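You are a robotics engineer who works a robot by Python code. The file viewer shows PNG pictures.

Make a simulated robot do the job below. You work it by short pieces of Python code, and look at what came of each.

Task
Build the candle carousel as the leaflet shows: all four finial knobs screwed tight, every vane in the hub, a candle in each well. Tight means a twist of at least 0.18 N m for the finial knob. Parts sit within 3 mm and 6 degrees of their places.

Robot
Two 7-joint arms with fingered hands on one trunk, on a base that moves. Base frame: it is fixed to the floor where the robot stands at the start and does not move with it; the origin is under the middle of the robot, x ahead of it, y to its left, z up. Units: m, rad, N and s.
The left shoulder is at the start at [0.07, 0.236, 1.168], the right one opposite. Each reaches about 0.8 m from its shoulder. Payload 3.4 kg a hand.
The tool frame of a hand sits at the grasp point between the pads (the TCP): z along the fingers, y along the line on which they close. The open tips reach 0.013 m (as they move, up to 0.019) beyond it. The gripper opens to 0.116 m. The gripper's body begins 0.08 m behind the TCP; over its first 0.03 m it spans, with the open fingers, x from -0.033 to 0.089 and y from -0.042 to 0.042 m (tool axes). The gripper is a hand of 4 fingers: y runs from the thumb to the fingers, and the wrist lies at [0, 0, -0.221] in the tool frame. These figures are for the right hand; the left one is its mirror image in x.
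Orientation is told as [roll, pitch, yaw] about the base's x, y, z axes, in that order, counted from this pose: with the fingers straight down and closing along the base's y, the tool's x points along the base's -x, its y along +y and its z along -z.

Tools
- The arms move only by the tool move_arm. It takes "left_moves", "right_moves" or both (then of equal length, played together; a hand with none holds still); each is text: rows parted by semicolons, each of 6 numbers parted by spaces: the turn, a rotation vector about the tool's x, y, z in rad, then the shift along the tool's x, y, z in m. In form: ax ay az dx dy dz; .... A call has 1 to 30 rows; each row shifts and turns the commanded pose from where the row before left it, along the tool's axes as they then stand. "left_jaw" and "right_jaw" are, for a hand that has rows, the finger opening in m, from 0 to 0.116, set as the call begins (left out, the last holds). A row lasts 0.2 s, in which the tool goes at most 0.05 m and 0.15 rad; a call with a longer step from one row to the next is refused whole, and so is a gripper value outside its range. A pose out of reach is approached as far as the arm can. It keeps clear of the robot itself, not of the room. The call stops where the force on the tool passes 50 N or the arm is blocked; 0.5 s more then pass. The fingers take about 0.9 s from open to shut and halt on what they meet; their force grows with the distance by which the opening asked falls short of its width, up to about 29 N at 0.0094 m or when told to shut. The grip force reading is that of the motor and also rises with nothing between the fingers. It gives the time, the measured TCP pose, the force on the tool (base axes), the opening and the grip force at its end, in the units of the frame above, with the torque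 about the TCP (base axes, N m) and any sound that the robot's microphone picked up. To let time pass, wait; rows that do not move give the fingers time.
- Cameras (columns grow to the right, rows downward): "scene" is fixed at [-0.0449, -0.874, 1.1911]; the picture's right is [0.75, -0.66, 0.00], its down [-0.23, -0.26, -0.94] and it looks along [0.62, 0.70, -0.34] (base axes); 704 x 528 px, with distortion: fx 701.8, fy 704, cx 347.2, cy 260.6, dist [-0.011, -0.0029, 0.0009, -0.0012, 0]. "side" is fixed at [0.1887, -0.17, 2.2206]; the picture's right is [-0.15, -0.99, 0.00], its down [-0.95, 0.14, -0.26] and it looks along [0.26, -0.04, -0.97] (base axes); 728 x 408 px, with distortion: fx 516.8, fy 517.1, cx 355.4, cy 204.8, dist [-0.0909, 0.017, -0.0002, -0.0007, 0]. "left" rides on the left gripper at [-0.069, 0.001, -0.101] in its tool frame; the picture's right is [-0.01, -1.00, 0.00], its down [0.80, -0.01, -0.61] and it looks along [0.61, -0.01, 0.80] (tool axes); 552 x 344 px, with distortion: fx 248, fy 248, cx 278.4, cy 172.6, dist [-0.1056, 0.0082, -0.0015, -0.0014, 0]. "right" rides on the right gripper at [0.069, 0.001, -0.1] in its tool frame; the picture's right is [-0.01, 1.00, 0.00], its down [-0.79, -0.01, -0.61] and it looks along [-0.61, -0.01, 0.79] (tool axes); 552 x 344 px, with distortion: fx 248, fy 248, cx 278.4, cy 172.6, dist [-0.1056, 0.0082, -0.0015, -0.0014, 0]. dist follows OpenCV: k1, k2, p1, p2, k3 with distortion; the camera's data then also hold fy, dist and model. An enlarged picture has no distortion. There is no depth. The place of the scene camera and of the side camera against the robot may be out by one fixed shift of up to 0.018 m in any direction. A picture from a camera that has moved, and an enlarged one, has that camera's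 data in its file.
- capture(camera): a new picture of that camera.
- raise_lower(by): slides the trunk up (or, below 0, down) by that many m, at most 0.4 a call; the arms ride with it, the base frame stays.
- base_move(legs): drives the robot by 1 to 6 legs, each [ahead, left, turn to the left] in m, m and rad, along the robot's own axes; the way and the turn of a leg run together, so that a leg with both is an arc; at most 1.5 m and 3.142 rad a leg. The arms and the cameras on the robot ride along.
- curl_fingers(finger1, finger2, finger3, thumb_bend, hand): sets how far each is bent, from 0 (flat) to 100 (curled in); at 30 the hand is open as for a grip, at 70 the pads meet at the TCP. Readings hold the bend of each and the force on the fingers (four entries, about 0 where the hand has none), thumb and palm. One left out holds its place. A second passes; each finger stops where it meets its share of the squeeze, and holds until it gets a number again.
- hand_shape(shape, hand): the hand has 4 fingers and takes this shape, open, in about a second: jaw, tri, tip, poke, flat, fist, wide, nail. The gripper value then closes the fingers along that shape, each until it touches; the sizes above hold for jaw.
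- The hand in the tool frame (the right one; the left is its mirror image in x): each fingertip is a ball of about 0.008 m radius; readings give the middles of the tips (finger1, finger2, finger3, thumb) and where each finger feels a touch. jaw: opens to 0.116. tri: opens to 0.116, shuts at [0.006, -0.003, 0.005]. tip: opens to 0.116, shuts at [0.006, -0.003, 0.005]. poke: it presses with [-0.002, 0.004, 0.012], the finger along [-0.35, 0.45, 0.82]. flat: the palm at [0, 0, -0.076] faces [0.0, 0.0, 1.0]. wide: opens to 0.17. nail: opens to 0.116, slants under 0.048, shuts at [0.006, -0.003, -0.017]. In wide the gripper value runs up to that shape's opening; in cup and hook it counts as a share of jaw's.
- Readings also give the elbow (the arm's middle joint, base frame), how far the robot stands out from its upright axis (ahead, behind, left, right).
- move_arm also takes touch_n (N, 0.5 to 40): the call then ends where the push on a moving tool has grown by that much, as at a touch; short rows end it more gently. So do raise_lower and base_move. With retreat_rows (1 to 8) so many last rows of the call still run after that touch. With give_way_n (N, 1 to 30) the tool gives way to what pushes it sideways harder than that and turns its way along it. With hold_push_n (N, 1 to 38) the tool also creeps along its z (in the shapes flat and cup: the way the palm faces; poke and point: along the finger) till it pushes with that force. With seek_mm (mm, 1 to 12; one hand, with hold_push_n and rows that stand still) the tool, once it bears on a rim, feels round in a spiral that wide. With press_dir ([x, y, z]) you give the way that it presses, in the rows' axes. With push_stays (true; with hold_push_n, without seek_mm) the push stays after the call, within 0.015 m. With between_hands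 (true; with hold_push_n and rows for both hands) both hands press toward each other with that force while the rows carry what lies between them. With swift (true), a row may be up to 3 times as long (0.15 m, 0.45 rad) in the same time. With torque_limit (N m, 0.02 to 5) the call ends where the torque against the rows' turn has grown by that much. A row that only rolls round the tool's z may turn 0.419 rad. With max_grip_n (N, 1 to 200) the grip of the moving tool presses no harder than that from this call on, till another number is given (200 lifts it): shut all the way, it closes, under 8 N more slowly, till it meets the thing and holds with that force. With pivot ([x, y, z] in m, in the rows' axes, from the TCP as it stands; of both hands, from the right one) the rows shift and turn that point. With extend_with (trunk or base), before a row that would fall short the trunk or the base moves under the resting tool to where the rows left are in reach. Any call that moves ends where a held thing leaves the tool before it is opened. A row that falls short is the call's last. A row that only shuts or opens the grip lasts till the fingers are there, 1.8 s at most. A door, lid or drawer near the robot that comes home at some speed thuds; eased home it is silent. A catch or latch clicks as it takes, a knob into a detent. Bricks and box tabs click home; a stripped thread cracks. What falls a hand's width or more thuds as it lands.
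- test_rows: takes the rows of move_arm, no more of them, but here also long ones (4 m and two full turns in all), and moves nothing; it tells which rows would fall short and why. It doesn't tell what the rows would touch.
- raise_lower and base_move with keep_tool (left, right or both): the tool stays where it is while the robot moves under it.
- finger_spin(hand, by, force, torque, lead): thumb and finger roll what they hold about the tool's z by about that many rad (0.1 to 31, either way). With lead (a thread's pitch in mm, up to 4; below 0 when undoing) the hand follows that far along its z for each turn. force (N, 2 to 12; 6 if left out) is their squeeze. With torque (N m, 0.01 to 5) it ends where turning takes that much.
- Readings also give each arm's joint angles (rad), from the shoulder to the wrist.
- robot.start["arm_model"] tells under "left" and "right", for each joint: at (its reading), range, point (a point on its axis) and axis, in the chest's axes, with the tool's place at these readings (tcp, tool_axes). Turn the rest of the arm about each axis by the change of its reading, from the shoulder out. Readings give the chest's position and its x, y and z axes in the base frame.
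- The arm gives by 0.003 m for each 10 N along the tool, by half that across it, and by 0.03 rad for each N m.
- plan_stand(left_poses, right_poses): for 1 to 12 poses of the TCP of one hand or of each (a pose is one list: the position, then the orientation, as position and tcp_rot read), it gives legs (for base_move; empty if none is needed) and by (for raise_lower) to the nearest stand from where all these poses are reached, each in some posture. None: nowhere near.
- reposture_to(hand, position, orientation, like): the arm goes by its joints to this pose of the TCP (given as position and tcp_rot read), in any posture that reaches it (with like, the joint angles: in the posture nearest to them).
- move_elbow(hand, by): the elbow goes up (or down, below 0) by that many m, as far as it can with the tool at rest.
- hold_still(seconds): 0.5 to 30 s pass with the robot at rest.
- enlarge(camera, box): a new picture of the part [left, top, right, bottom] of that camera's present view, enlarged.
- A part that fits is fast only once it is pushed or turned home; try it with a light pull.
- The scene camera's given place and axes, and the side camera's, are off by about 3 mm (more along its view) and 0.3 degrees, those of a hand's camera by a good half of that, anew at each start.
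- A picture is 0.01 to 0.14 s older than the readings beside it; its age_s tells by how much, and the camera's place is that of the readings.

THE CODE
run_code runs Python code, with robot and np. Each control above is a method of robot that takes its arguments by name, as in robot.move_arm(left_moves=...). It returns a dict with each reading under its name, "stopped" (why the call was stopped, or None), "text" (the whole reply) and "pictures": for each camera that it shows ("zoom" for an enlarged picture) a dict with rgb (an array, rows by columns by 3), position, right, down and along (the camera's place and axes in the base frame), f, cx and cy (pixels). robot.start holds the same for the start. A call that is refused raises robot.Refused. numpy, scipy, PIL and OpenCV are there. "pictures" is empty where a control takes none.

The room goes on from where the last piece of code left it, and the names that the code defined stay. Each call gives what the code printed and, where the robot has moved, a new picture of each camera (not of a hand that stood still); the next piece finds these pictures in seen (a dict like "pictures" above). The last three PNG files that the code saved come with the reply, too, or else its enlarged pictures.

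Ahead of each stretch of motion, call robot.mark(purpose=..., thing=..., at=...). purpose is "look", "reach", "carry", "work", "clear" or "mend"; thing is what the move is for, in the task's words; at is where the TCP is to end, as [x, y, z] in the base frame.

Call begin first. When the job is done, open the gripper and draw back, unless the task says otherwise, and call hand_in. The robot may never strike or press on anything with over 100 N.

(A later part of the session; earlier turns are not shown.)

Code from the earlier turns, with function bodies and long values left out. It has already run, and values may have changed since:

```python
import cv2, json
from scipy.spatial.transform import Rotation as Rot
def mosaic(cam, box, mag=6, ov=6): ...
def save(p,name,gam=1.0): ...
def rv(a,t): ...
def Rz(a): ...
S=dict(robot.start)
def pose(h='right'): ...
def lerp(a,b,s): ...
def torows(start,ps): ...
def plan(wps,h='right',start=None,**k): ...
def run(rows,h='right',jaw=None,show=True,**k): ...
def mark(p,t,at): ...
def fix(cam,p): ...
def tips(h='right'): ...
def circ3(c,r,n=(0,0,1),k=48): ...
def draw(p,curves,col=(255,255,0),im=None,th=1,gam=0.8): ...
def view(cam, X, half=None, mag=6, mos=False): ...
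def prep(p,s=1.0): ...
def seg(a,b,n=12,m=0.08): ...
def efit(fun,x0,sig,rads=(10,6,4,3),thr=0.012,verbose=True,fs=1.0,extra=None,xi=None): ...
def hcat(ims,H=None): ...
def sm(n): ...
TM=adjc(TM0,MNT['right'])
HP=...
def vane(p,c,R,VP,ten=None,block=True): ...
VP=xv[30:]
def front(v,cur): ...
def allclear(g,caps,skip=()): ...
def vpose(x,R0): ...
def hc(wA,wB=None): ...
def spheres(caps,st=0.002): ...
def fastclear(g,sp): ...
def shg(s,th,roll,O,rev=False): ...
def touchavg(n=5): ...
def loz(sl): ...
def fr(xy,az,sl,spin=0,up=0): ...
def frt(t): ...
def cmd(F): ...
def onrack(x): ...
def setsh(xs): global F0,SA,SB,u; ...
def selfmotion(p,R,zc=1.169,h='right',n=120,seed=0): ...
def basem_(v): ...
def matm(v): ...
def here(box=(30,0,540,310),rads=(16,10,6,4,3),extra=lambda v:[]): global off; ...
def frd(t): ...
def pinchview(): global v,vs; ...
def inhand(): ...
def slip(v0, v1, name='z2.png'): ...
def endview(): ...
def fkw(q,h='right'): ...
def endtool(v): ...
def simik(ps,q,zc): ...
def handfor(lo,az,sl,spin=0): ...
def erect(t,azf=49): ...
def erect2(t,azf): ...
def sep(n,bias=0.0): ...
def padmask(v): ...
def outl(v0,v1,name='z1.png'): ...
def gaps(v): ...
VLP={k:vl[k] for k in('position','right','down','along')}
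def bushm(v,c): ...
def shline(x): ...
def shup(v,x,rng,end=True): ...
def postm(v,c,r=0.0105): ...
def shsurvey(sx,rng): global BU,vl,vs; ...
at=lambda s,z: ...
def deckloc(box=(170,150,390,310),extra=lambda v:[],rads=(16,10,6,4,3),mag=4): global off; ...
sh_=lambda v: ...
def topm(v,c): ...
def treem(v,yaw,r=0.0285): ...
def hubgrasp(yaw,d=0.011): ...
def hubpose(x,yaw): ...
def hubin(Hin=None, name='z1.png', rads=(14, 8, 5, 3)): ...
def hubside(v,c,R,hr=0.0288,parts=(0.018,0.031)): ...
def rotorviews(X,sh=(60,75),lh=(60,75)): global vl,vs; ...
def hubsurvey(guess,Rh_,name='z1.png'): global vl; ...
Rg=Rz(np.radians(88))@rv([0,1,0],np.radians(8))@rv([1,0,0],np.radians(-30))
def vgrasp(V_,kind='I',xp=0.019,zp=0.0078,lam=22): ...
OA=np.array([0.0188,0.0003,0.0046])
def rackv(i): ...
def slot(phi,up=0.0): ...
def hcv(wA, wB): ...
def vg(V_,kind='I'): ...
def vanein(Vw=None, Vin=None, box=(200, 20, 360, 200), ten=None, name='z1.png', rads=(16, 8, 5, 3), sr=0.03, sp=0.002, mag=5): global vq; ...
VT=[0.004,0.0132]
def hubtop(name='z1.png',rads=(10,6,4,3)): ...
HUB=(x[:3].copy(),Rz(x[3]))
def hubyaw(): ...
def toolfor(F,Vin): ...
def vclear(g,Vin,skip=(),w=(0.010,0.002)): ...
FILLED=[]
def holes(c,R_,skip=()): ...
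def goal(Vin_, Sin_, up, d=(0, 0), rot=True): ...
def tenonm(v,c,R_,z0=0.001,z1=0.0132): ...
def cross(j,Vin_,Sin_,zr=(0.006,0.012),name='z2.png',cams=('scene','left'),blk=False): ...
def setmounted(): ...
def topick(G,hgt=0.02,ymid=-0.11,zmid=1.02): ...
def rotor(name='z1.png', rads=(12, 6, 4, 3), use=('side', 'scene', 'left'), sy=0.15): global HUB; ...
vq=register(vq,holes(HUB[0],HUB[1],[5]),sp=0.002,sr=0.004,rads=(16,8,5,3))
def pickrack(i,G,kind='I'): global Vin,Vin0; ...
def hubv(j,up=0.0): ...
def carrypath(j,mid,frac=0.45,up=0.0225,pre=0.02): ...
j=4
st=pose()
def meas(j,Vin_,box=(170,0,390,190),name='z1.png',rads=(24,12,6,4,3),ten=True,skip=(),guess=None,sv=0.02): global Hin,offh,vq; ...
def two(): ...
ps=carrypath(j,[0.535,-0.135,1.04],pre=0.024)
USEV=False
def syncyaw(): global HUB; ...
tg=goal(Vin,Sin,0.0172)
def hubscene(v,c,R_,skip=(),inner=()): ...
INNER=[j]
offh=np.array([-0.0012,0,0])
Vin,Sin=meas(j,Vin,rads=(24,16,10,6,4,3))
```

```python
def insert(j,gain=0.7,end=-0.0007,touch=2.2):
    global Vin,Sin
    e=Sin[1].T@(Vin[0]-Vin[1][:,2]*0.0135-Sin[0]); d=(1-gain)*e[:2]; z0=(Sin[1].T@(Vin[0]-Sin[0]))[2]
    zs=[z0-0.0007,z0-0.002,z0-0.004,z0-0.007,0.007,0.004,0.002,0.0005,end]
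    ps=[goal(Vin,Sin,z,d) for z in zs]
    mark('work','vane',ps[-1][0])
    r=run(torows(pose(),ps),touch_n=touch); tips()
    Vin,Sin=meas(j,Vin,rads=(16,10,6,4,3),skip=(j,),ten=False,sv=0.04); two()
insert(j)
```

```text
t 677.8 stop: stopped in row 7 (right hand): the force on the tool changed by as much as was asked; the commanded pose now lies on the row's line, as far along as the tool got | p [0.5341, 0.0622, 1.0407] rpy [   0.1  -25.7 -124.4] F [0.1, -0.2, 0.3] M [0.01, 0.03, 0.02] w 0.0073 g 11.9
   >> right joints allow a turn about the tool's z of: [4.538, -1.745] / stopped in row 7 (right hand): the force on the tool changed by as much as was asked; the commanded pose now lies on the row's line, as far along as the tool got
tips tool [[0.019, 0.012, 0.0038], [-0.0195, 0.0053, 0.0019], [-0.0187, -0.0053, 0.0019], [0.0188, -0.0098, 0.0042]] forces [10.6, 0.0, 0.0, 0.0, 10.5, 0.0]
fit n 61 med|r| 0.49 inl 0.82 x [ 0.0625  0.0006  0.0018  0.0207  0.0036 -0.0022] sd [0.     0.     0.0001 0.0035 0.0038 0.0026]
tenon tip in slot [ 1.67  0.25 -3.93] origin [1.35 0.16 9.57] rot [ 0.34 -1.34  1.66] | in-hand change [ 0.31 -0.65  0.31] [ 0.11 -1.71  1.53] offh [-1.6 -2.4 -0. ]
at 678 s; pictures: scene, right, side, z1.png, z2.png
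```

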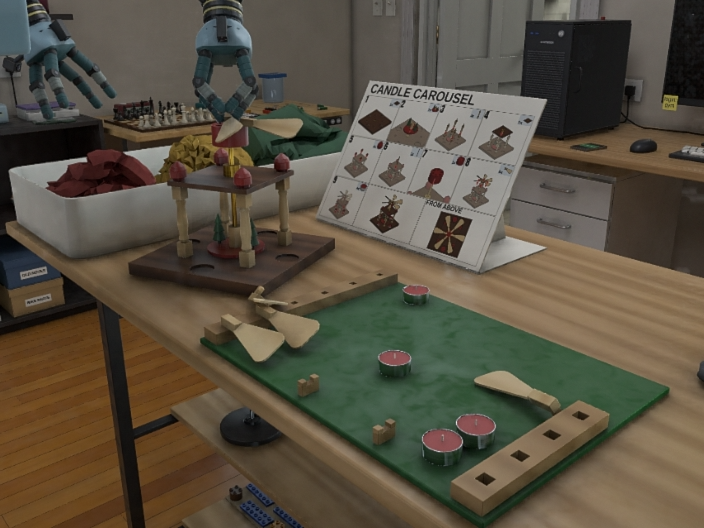

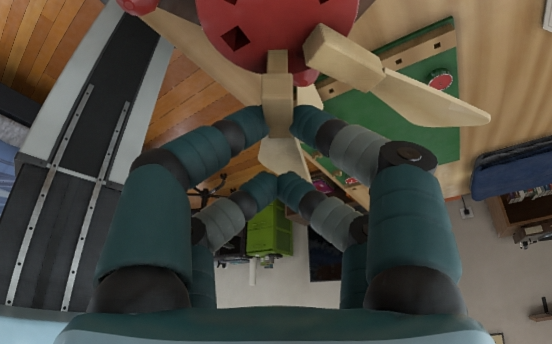

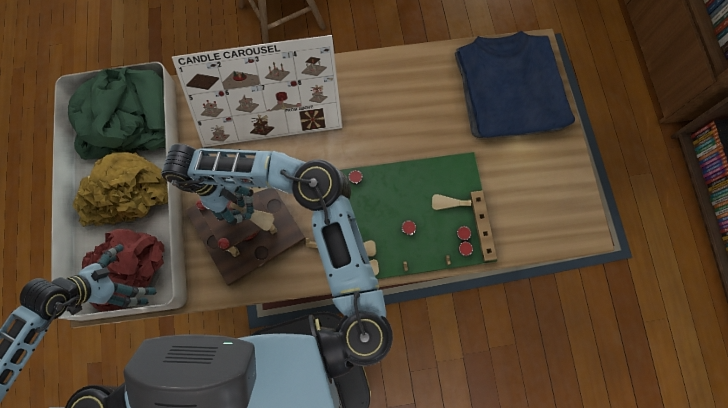

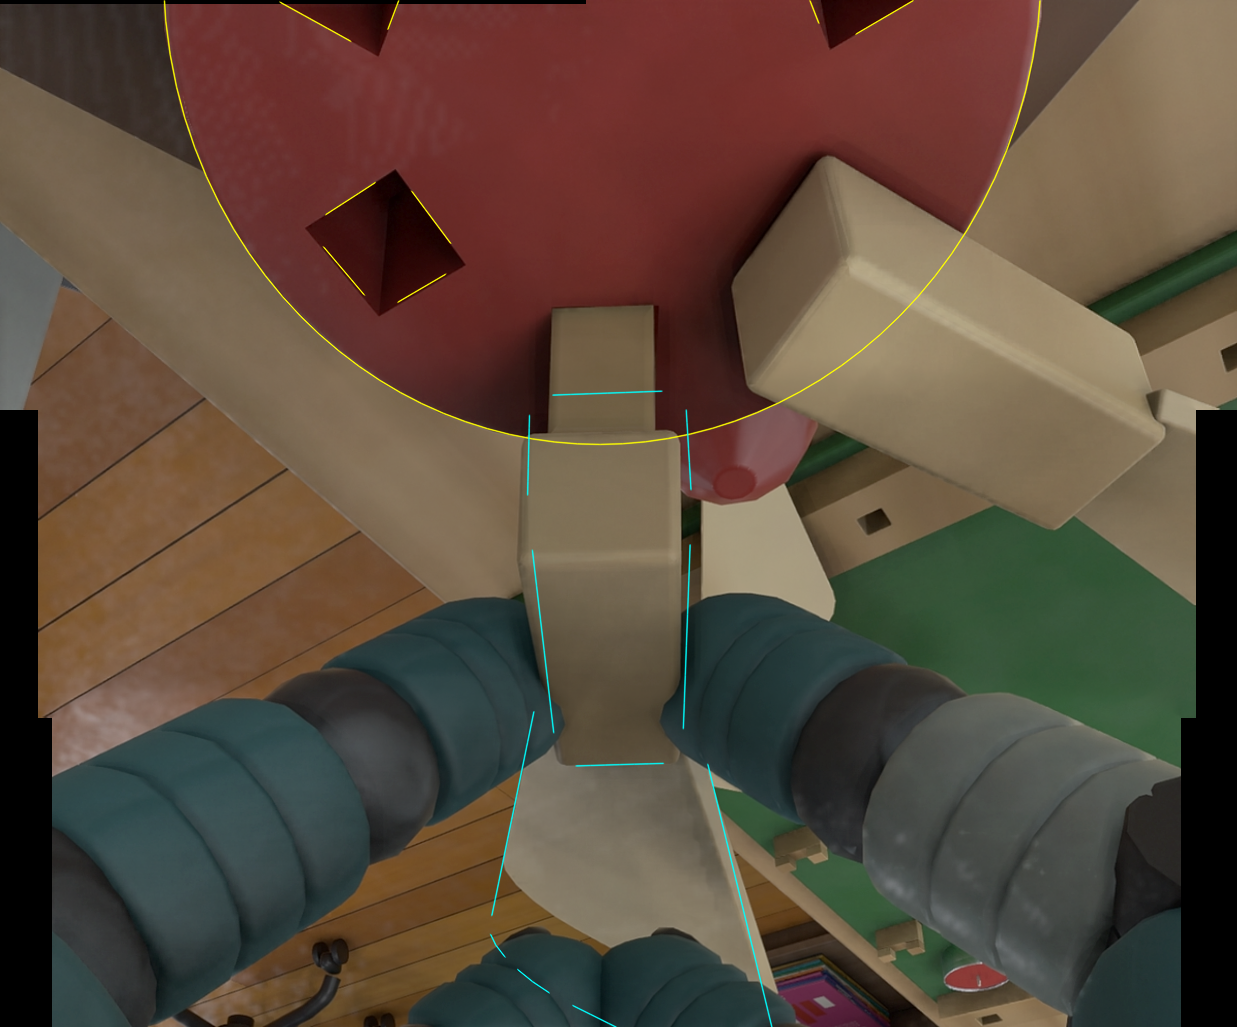

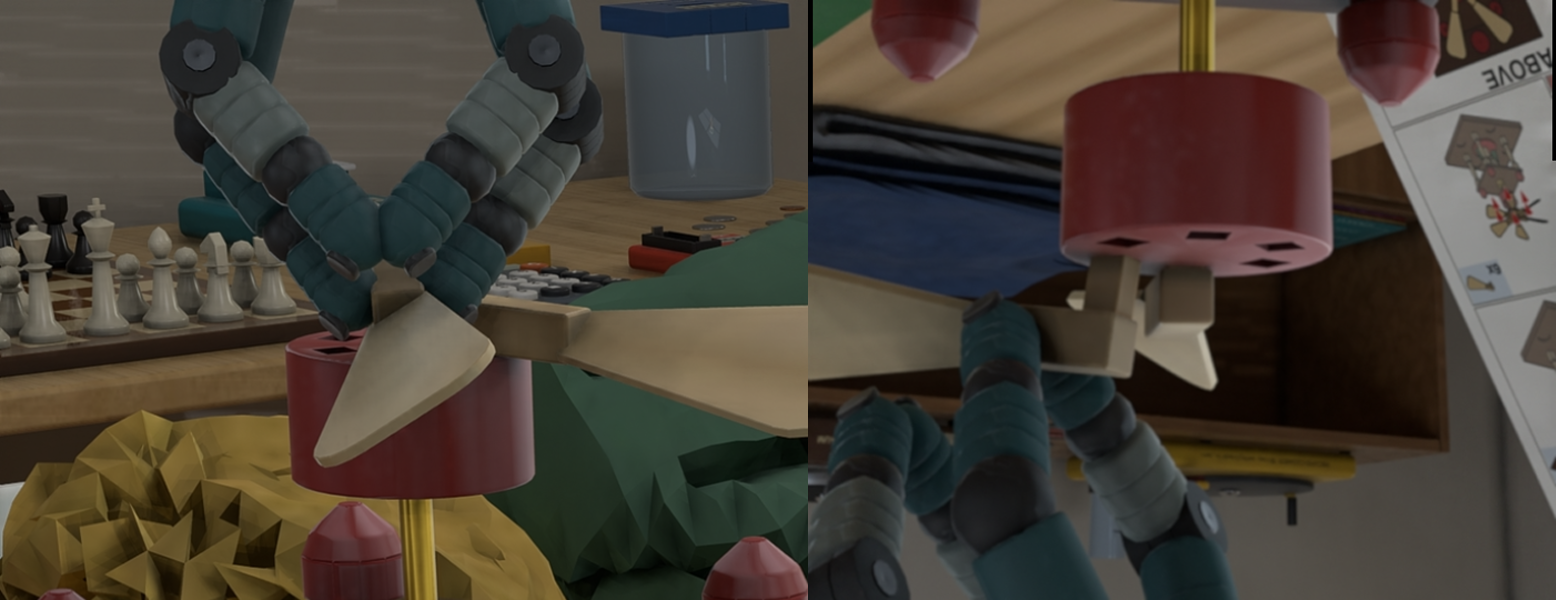

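```python
def pivotv(Vin_,ang,P=None):
    P=np.array([0.019,0.001,0.004]) if P is None else P
    dR=Vin_[1]@rv([0,1,0],ang)@Vin_[1].T; return (P+dR@(Vin_[0]-P),dR@Vin_[1])
best=None
vq=fix('right',mosaic('right',[170,0,390,190],mag=5)); vq.update(TM); prep(vq)
Vg=pivotv(Vin,np.radians(9.5))
xv=efit(lambda x:[(vq,vane(vq,*vpose(x,Vg[1]),VP,None))],np.r_[Vg[0],0,0,0],[0.001]*3+[0.02,0.06,0.04],rads=(24,16,10,6,4,3)); Vin=vpose(xv,Vg[1])
Vin,Sin=meas(j,Vin,rads=(16,10,6,4,3),skip=(j,),ten=False,sv=0.04)
print('pair A in vane',1000*Vin[1].T@(OA-Vin[0]))
w_=view('left',HUB[0]+[-0.02,-0.02,0.005],half=(45,28),mag=6); w_['blur']=1.5; w_.update(VLP); p_,R_=pose()
Vw=(p_+offh+R_@Vin[0],R_@Vin[1]); save(cv2.resize(draw(w_,vane(w_,*Vw,VP,VT),gam=0.6),None,fx=2,fy=2),'z2.png')
```

```text
fit n 61 med|r| 0.62 inl 0.87 x [ 0.0384  0.0004 -0.0001 -0.0346 -0.0189 -0.0001] sd [0.0001 0.     0.0003 0.0046 0.0026 0.0026]
fit n 61 med|r| 0.49 inl 0.82 x [ 0.0625  0.0006  0.0018  0.0207  0.0036 -0.0022] sd [0.     0.     0.0001 0.0036 0.0038 0.0026]
tenon tip in slot [ 0.21  0.24 -1.12] origin [ 1.83 -0.25 12.27] rot [2.26 6.85 2.78] | in-hand change [-0.08  0.05  0.23] [ 0.35 -0.21  0.11] offh [-1.6 -2.4 -0. ]
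pair A in vane [18.7465 -0.7185  7.057 ]
at 678 s; pictures: z1.png, z2.png
```

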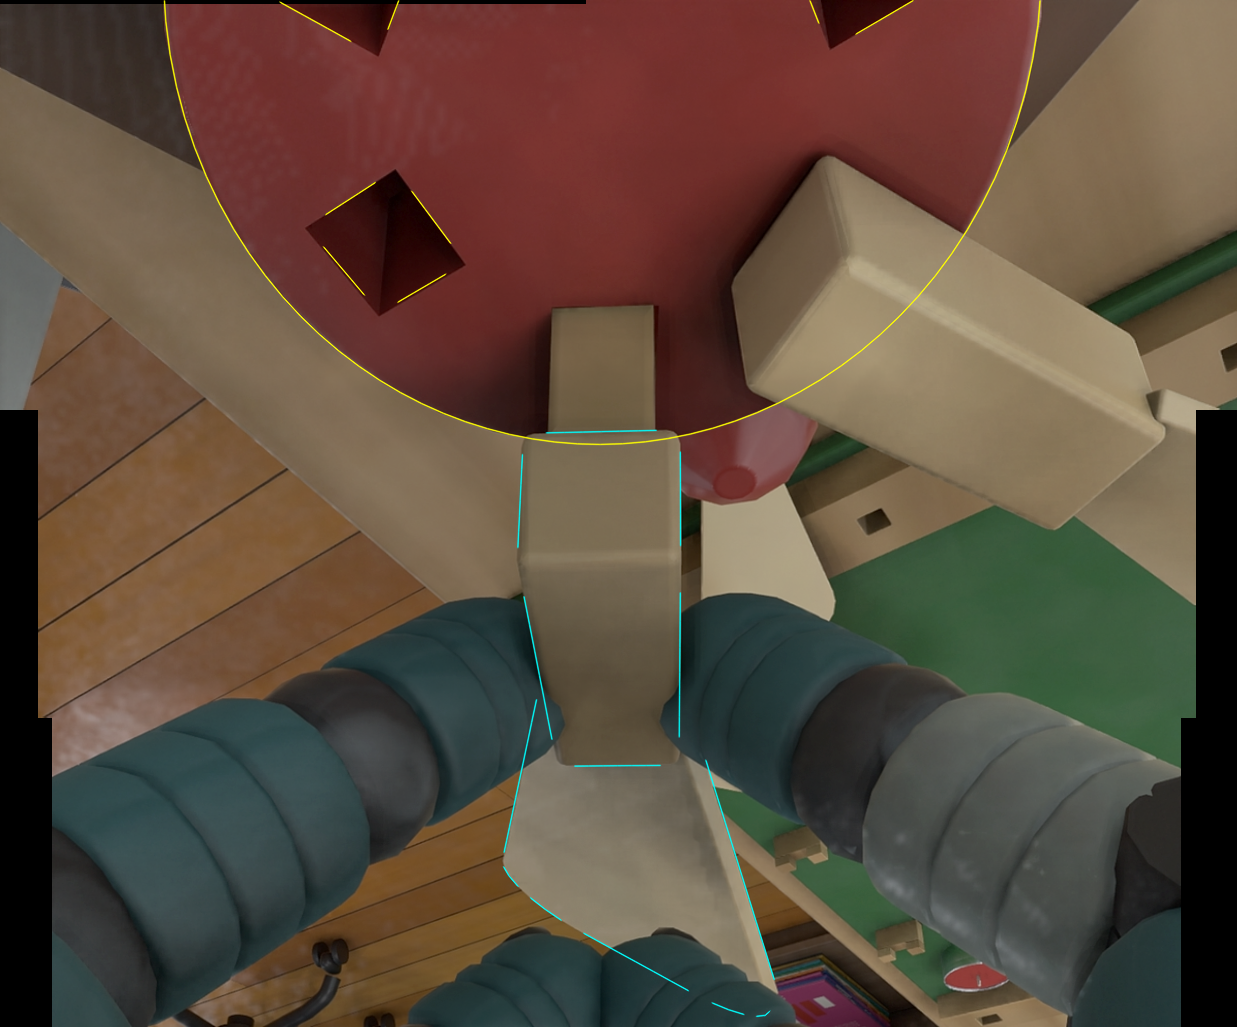

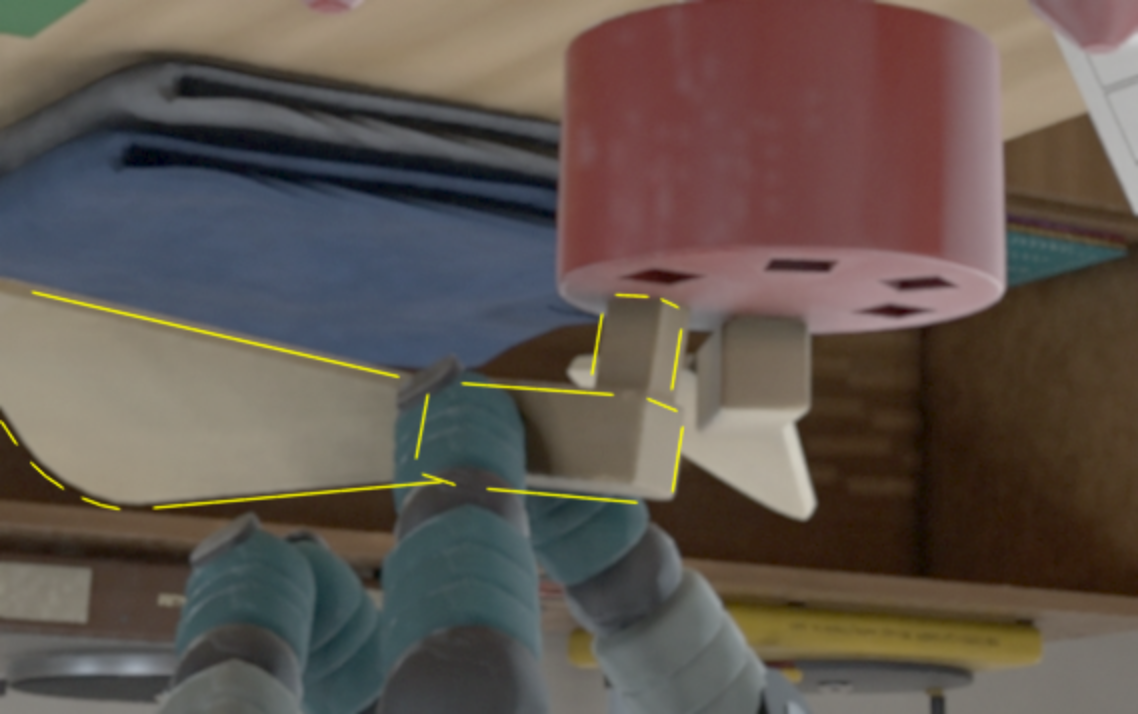

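```python
def upright(Vin_,Sin_,dz=0.0,n=4,bias=-0.01):
    p,R_=pose(); tip=p+R_@(Vin_[0]-Vin_[1][:,2]*0.0135); R1=R_@Vin_[1]; R2=R_@Sin_[1]@rv([0,1,0],bias); out=[]
    for s in sm(n):
        Rv=R1@Rot.from_rotvec(s*Rot.from_matrix(R1.T@R2).as_rotvec()).as_matrix()
        out.append(toolfor((tip+[0,0,dz*s]+Rv[:,2]*0.0135,Rv),Vin_))
    return out
ps=upright(Vin,Sin,dz=-0.0003,n=5); print(1000*(ps[-1][0]-pose()[0]),allclear(ps[-1],hc(0.008,0.002)))
mark('mend','vane',ps[-1][0])
run(torows(pose(),ps),touch_n=2); tips()
Vin,Sin=meas(j,Vin,rads=(24,16,10,6,4,3),skip=(j,),ten=False,sv=0.04); two()
```

```text
[2.1874 3.6544 4.189 ] [('m5', 8.7), ('hubup', 11.9), ('shaftup', 34.5)]
t 679.4 stop: None | p [0.5367, 0.0666, 1.0461] rpy [  -2.6  -33.2 -125.8] F [-0.5, -0.2, -0.6] M [-0.04, 0.04, 0.0] w 0.0074 g 10.8
   >> right joints allow a turn about the tool's z of: [4.538, -1.571]
tips tool [[0.019, 0.012, 0.0038], [-0.0195, 0.0053, 0.0019], [-0.0187, -0.0053, 0.0019], [0.0188, -0.0098, 0.0042]] forces [9.5, 0.0, 0.1, 0.0, 9.5, 0.1]
fit n 67 med|r| 0.53 inl 0.73 x [ 0.0603 -0.0004 -0.0001  0.0208  0.0128  0.0041] sd [0.     0.     0.0001 0.0029 0.0029 0.0026]
tenon tip in slot [ 0.02  0.58 -2.17] origin [-0.62  0.3  11.32] rot [ 1.24 -2.72 -0.63] | in-hand change [0.44 0.14 0.54] [ 0.88 -2.38 -0.27] offh [-1.5 -2.6 -1.2]
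at 679 s; pictures: scene, right, side, z1.png, z2.png
```

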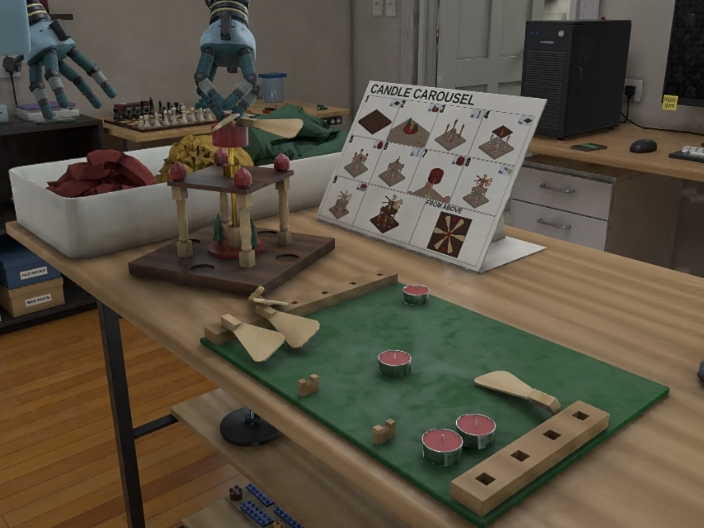

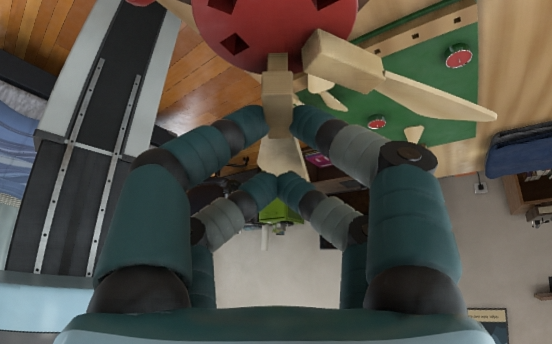

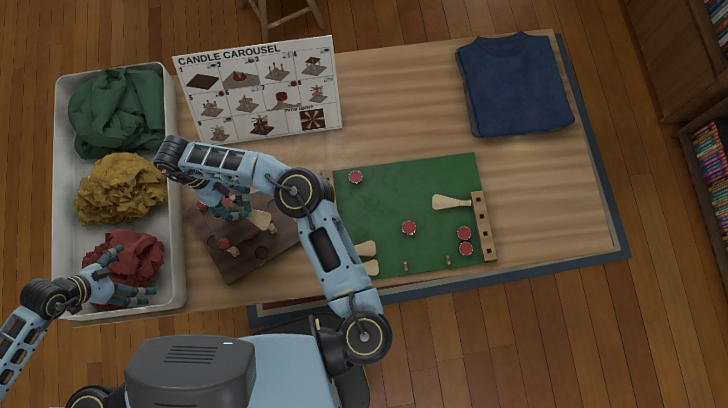

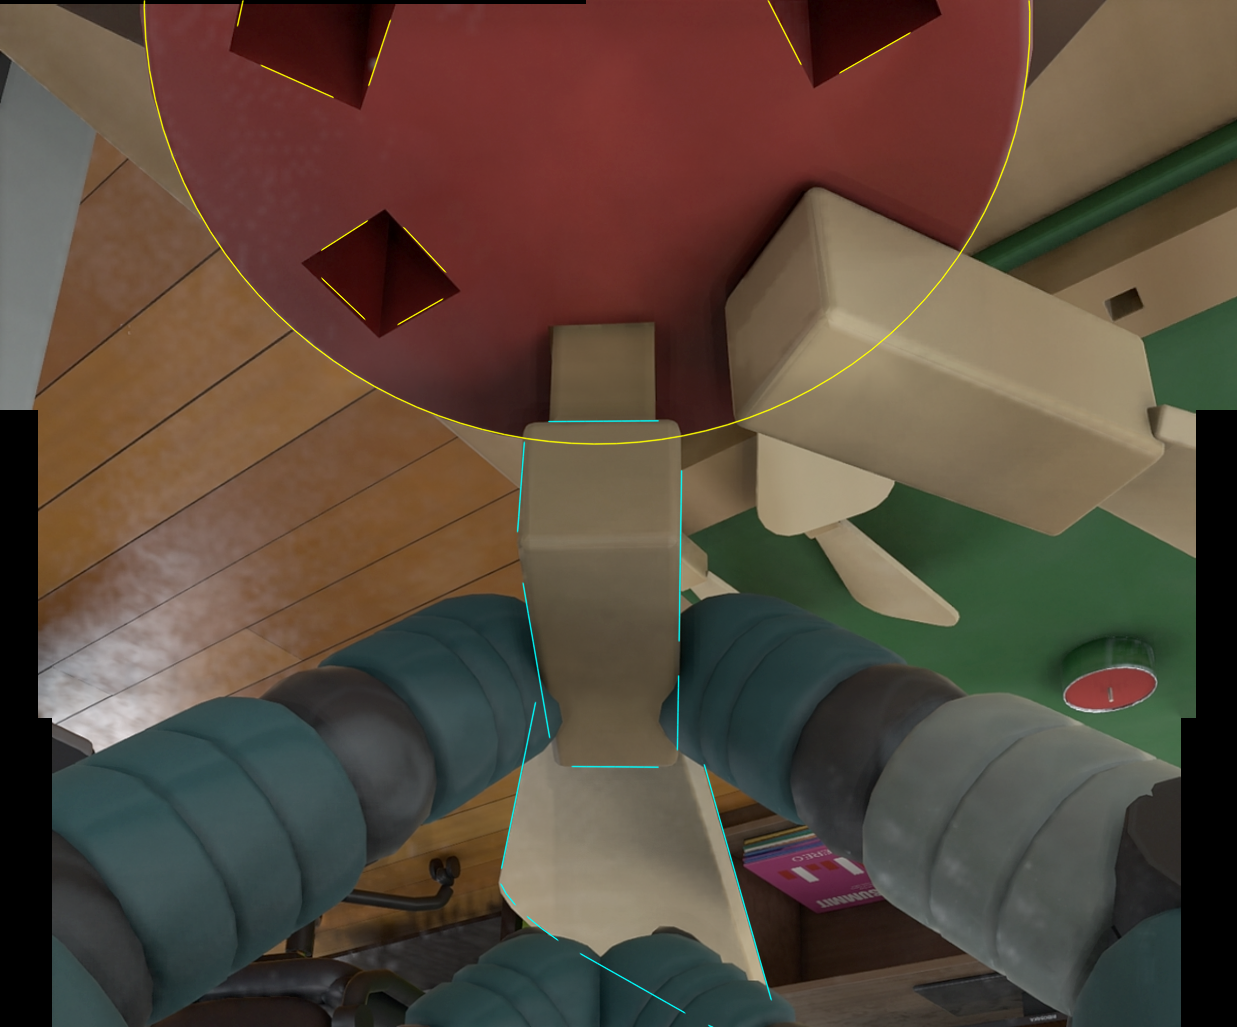

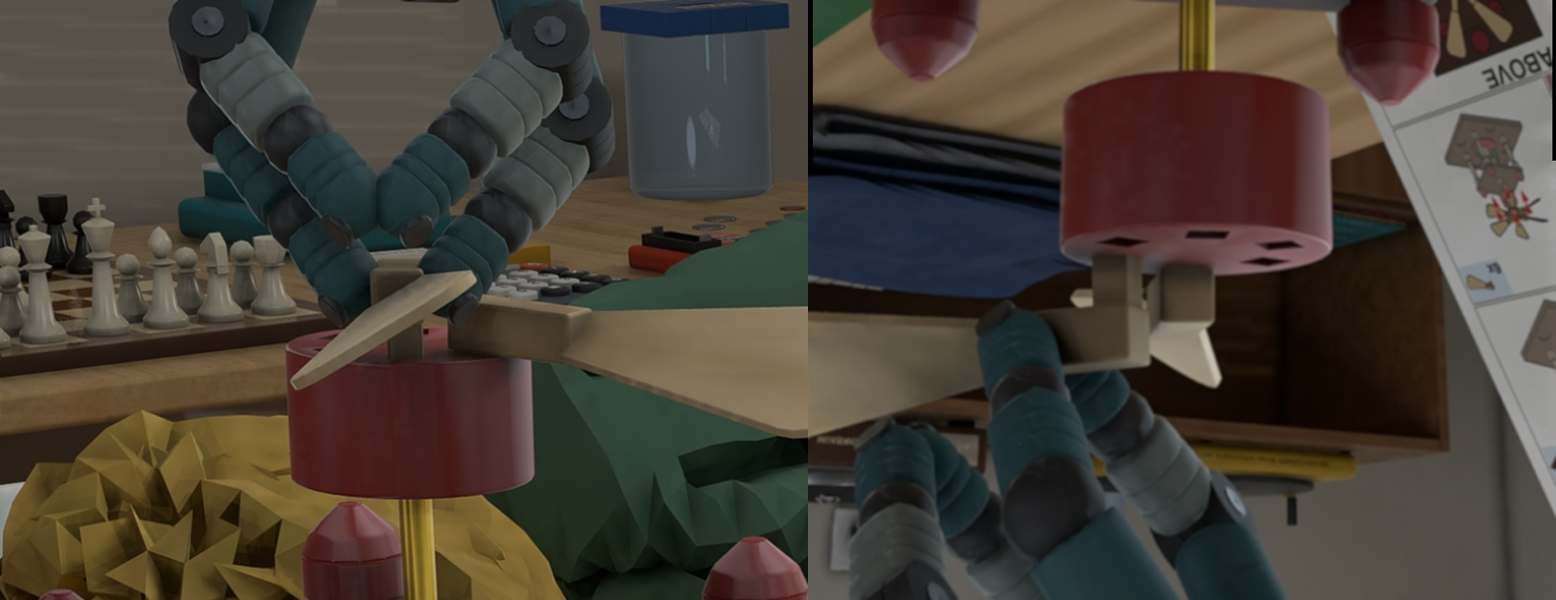

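```python
def lower(j,zend,n,bias=-0.015,dx=-0.0002,touch=2.0):
    global Vin,Sin
    p,R_=pose(); cs,Rs=Sin; F0=(p+R_@Vin[0],R_@Vin[1]); z0=(Rs.T@(Vin[0]-cs))[2]; y0=(Rs.T@(Vin[0]-cs))[1]
    F1=(p+R_@(cs+Rs@[dx,y0*0.5,z0]),R_@Rs@rv([0,1,0],bias)); ps=[]
    for i,s in enumerate(np.linspace(0,1,n+1)[1:]):
        F=lerp(F0,F1,min(1,(i+1)/2)); ps.append(toolfor((F[0]+R_@Rs[:,2]*(zend-z0)*(0.5*s+0.5*(1-np.cos(np.pi*s))/2),F[1]),Vin))
    r=run(torows(pose(),ps),touch_n=touch); tips()
    Vin,Sin=meas(j,Vin,rads=(20,14,10,6,4,3),skip=(j,),ten=False,sv=0.04); two()
mark('work','vane',pose()[0]-[0,0,0.012])
lower(j,0.005,5)
```

```text
t 681.1 stop: None | p [0.5371, 0.0647, 1.0386] rpy [  -4.4  -31.5 -124.1] F [0.1, 0.2, 0.1] M [-0.03, 0.0, 0.01] w 0.0074 g 10.5
   >> right joints allow a turn about the tool's z of: [4.538, -1.571]
tips tool [[0.019, 0.012, 0.0038], [-0.0195, 0.0053, 0.0019], [-0.0187, -0.0053, 0.0019], [0.0188, -0.0098, 0.0042]] forces [9.2, 0.1, 0.0, 0.0, 9.3, 0.1]
fit n 71 med|r| 0.59 inl 0.8 x [ 0.0576 -0.0003 -0.0055  0.0111  0.0028  0.0169] sd [0.     0.     0.0001 0.0032 0.0026 0.0025]
tenon tip in slot [ 0.71 -0.14 -8.95] origin [0.52 0.21 4.55] rot [-1.48 -0.82 -0.75] | in-hand change [-0.14  0.03  0.22] [-0.45 -0.02 -0.13] offh [-2.  -2.4 -1.3]
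at 681 s; pictures: scene, right, side, z1.png, z2.png
```

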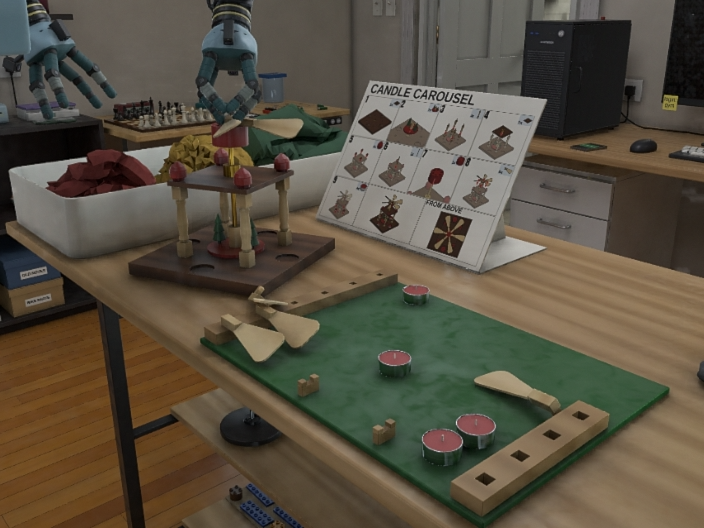

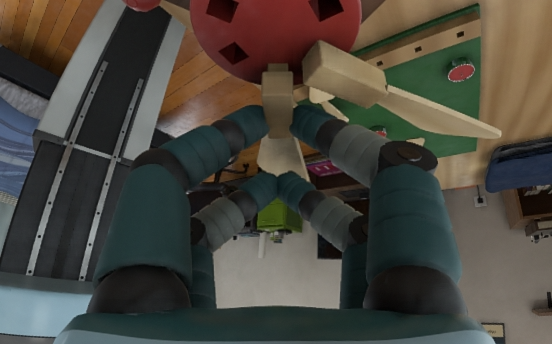

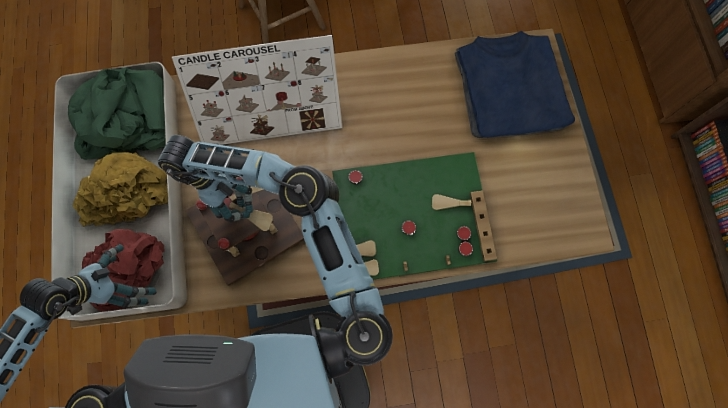

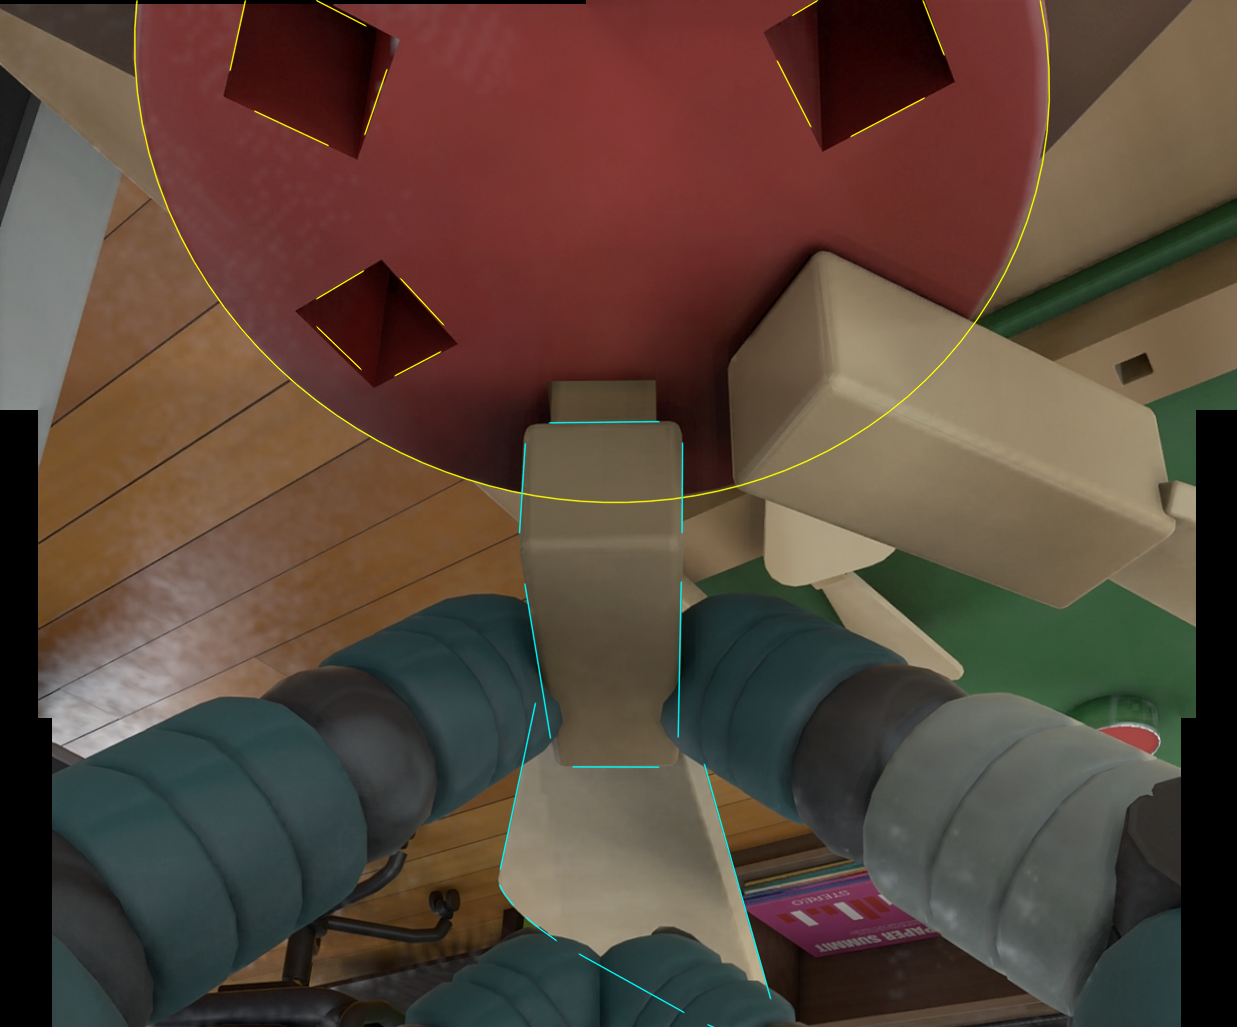

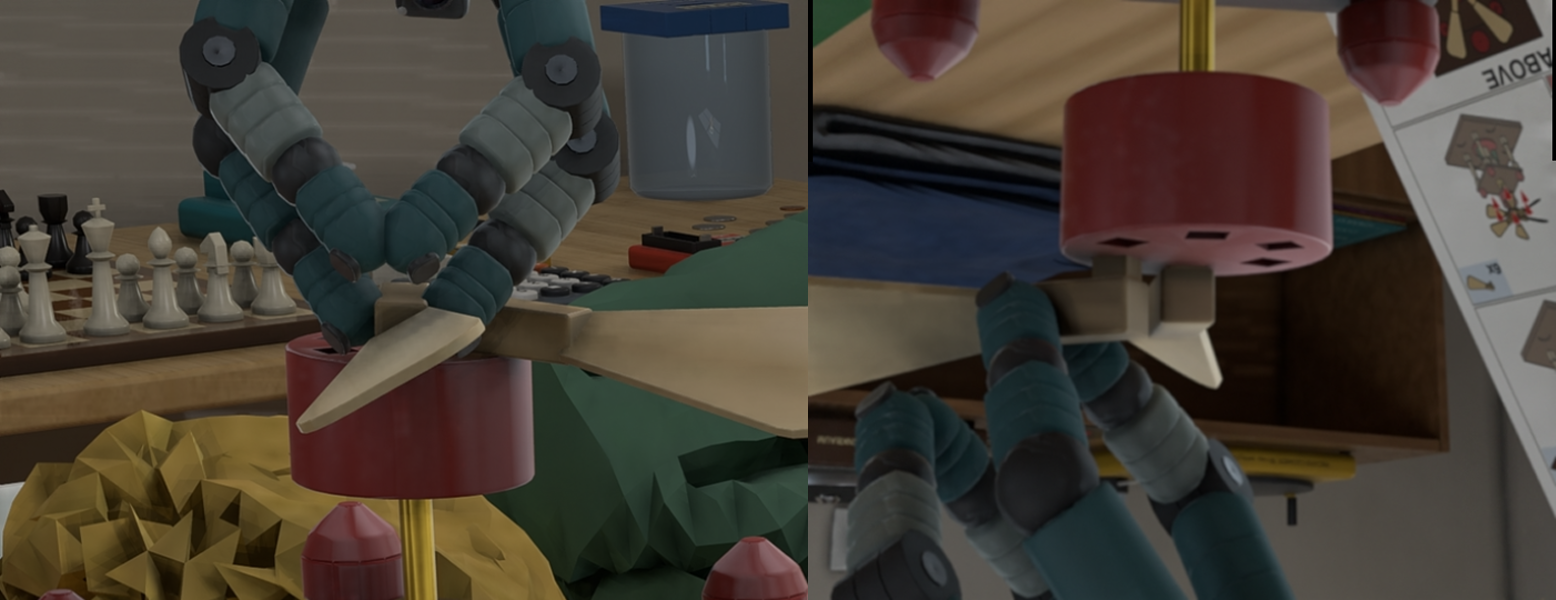

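```python
def seat(j,extra=0.0008,touch=2.5,n=4):
    global Vin,Sin
    z0=(Sin[1].T@(Vin[0]-Sin[0]))[2]; st=pose(); d=-(st[1]@Sin[1][:,2])*(z0+extra)
    run(torows(st,[(st[0]+d*s,st[1]) for s in 0.5*np.linspace(0,1,n+1)[1:]+0.5*np.sin(np.linspace(0,np.pi/2,n+1)[1:])]),touch_n=touch); tips()
    Vin,Sin=meas(j,Vin,rads=(20,14,10,6,4,3),skip=(j,),ten=False,sv=0.04); two()
seat(j)
```

```text
t 682.5 stop: None | p [0.5359, 0.0637, 1.034] rpy [  -4.3  -31.5 -124. ] F [0.0, -0.8, 1.0] M [-0.01, -0.01, 0.03] w 0.0074 g 10.8
   >> right joints allow a turn about the tool's z of: [4.538, -1.571]
tips tool [[0.019, 0.012, 0.0038], [-0.0195, 0.0053, 0.0019], [-0.0187, -0.0053, 0.0019], [0.0188, -0.0098, 0.0042]] forces [9.3, 0.0, 0.1, 0.0, 9.1, 0.0]
fit n 92 med|r| 0.7 inl 0.77 x [ 0.0551 -0.0003 -0.0097  0.0157 -0.0035  0.0194] sd [0.     0.     0.0001 0.0024 0.0024 0.0022]
tenon tip in slot [  0.93  -0.34 -13.55] origin [ 0.77  0.01 -0.06] rot [-1.47 -0.69 -0.75] | in-hand change [-0.17  0.02 -0.04] [ 0.09  0.54 -0.02] offh [-0.9 -1.4 -1.5]
at 683 s; pictures: scene, right, side, z1.png, z2.png
```

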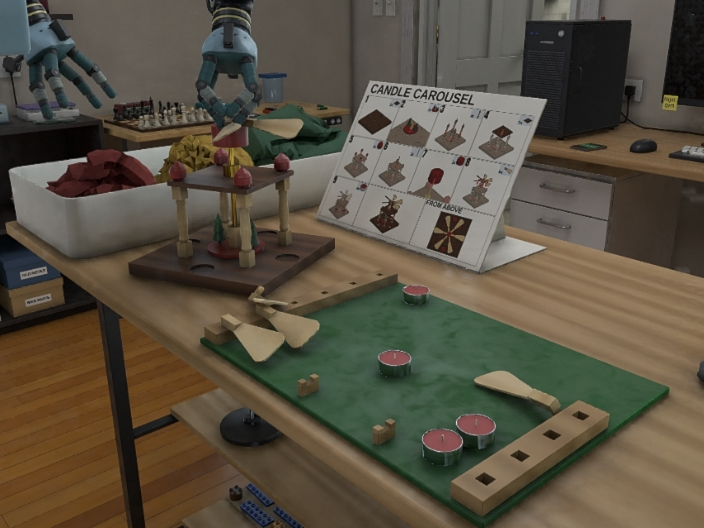

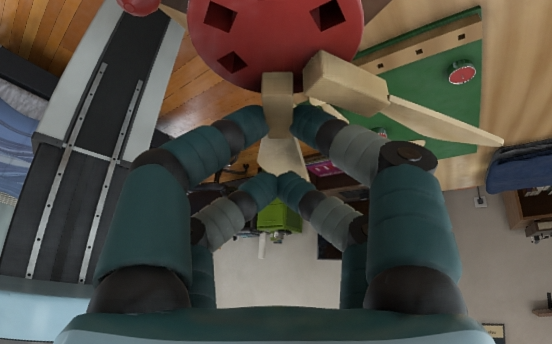

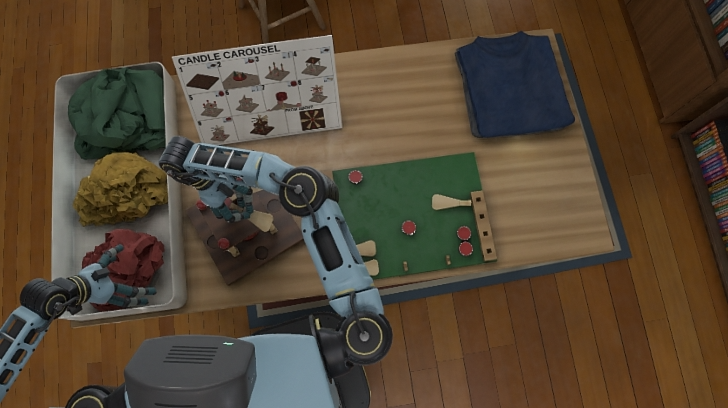

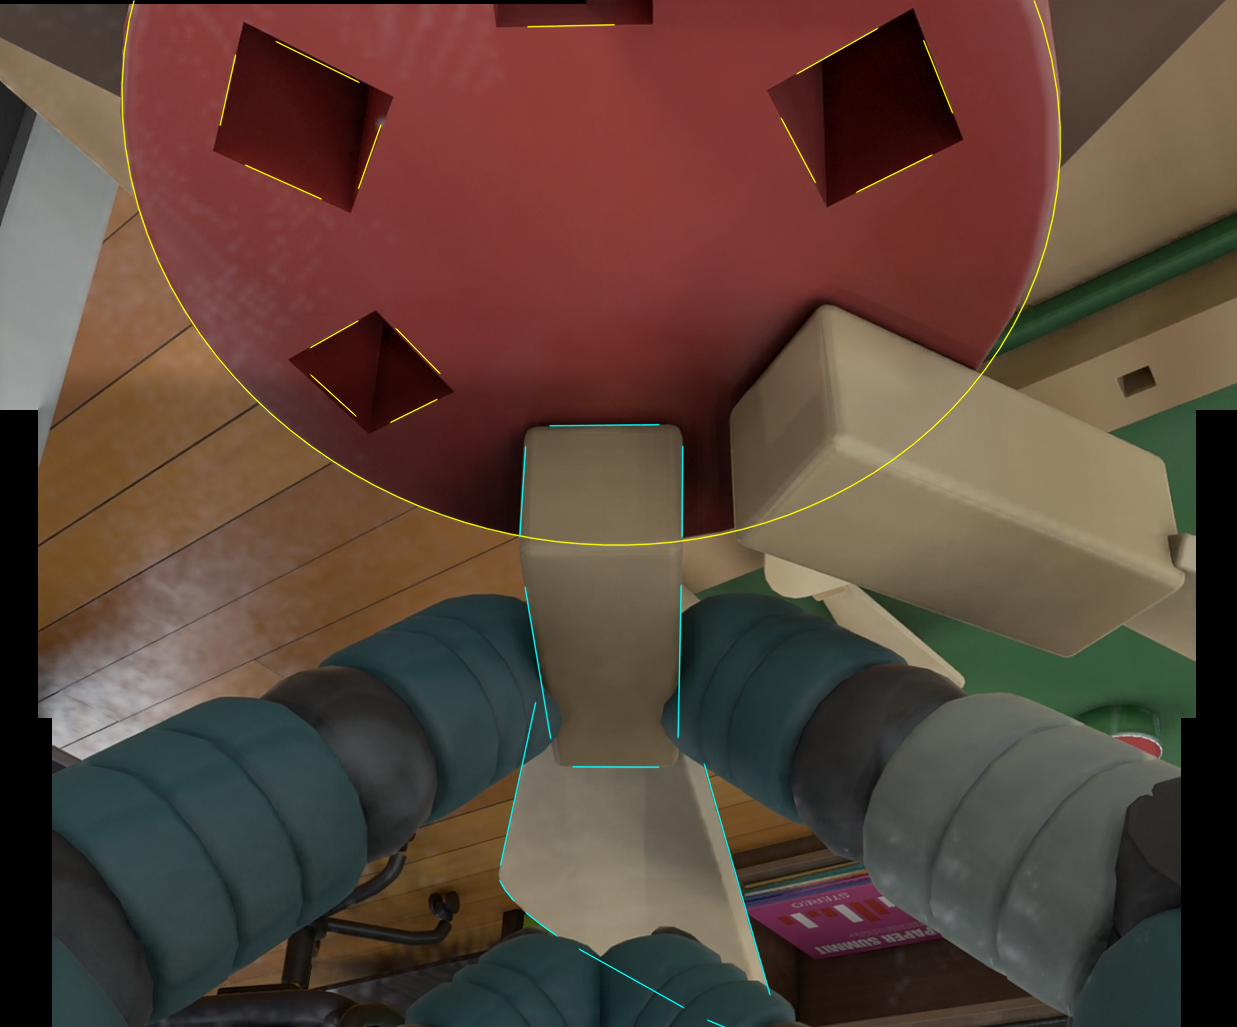

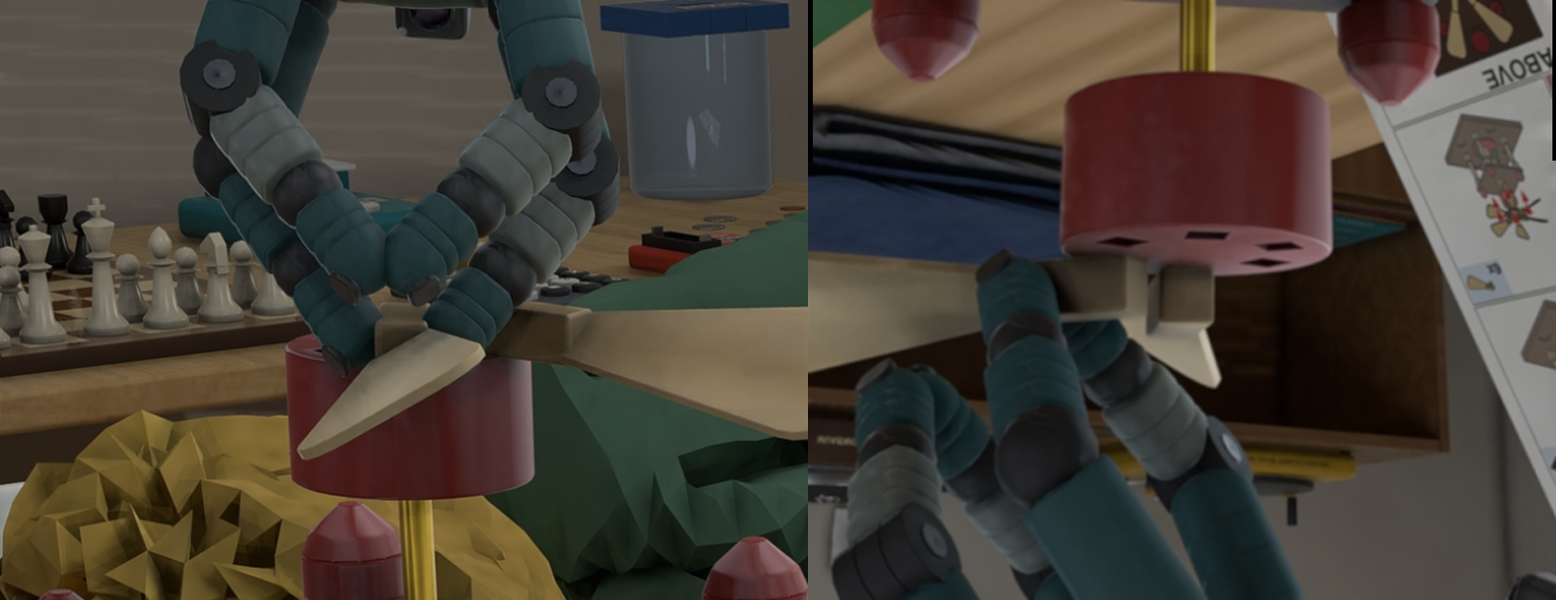

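```python
syncyaw(); FILLED.append(4); setmounted(); INNER=[]
vs2=view('scene',[0.548,-0.49,0.80],half=(65,42)); prep(vs2)
vt2=view('side',[0.548,-0.49,0.80],half=(45,30)); prep(vt2)
c0=np.array([0.545,-0.535,0.803]); print(np.round(Rg,2))
save(hcat([draw(vs2,vane(vs2,c0,Rg,VP,VT)),draw(vt2,vane(vt2,c0,Rg,VP,VT))],600),'z1.png')
print([ (np.round(j_['range'],2)) for j_ in robot.start['arm_model']['right']['joints']] if 'joints' in robot.start['arm_model']['right'] else robot.start['arm_model']['right'])
print([k for k in S.keys()])
```

```text
hub yaw -3.61
[[ 0.03 -0.87 -0.5 ]
 [ 0.99 -0.04  0.14]
 [-0.14 -0.5   0.86]]
{'at': [0.78051, 2.14937, -0.53128, 2.34049, -1.05732, 1.51913, 1.96437], 'range': [[-1.15192, 2.96706], [-0.40143, 2.56563], [-2.56563, 2.56563], [0.03491, 2.51327], [-2.86234, 2.86234], [-2.00713, 2.00713], [-3.00197, 3.00197]], 'point': [[0.0676, -0.1676, 0.0005], [0.0676, -0.2345, 0.0006], [0.0359, -0.3031, 0.0325], [-0.0118, -0.4712, 0.1157], [0.088, -0.4567, 0.125], [0.2783, -0.3775, 0.1148], [0.2785, -0.3777, 0.0598]], 'axis': [[0.0, -1.0, 0.0014], [-0.709, -0.001, -0.7052], [-0.3856, -0.8367, 0.3889], [-0.1498, 0.4726, 0.8684], [0.9221, 0.3836, -0.0498], [-0.3843, 0.9232, -0.003], [0.0029, -0.0021, -1.0]], 'slides': [False, False, False, False, False, False, False], 'tcp': [0.279, -0.378, -0.1066], 'tool_axes': [[-1.0, -0.0009, -0.0029], [-0.0009, 1.0, -0.0021], [0.0029, -0.0021, -1.0]]}
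['stopped', 'text', 'clock', 'left_position', 'left_tcp_rot', 'left_wrist_force', 'left_moment', 'left_grip_width', 'left_grasp_force', 'left_shape', 'left_bend', 'left_finger forces', 'left_fingertips', 'left_joint angles', 'left_elbow', 'right_position', 'right_tcp_rot', 'right_wrist_force', 'right_moment', 'right_grip_width', 'right_grasp_force', 'right_shape', 'right_bend', 'right_finger forces', 'right_fingertips', 'right_touch', 'right_joint angles', 'right_elbow', "right joints allow a turn about the tool's z of", 'trunk travel left (down, up)', 'robot x, y, heading', 'stands out', 'chest position', 'chest axes', 'pictures']
at 683 s; pictures: z1.png
```

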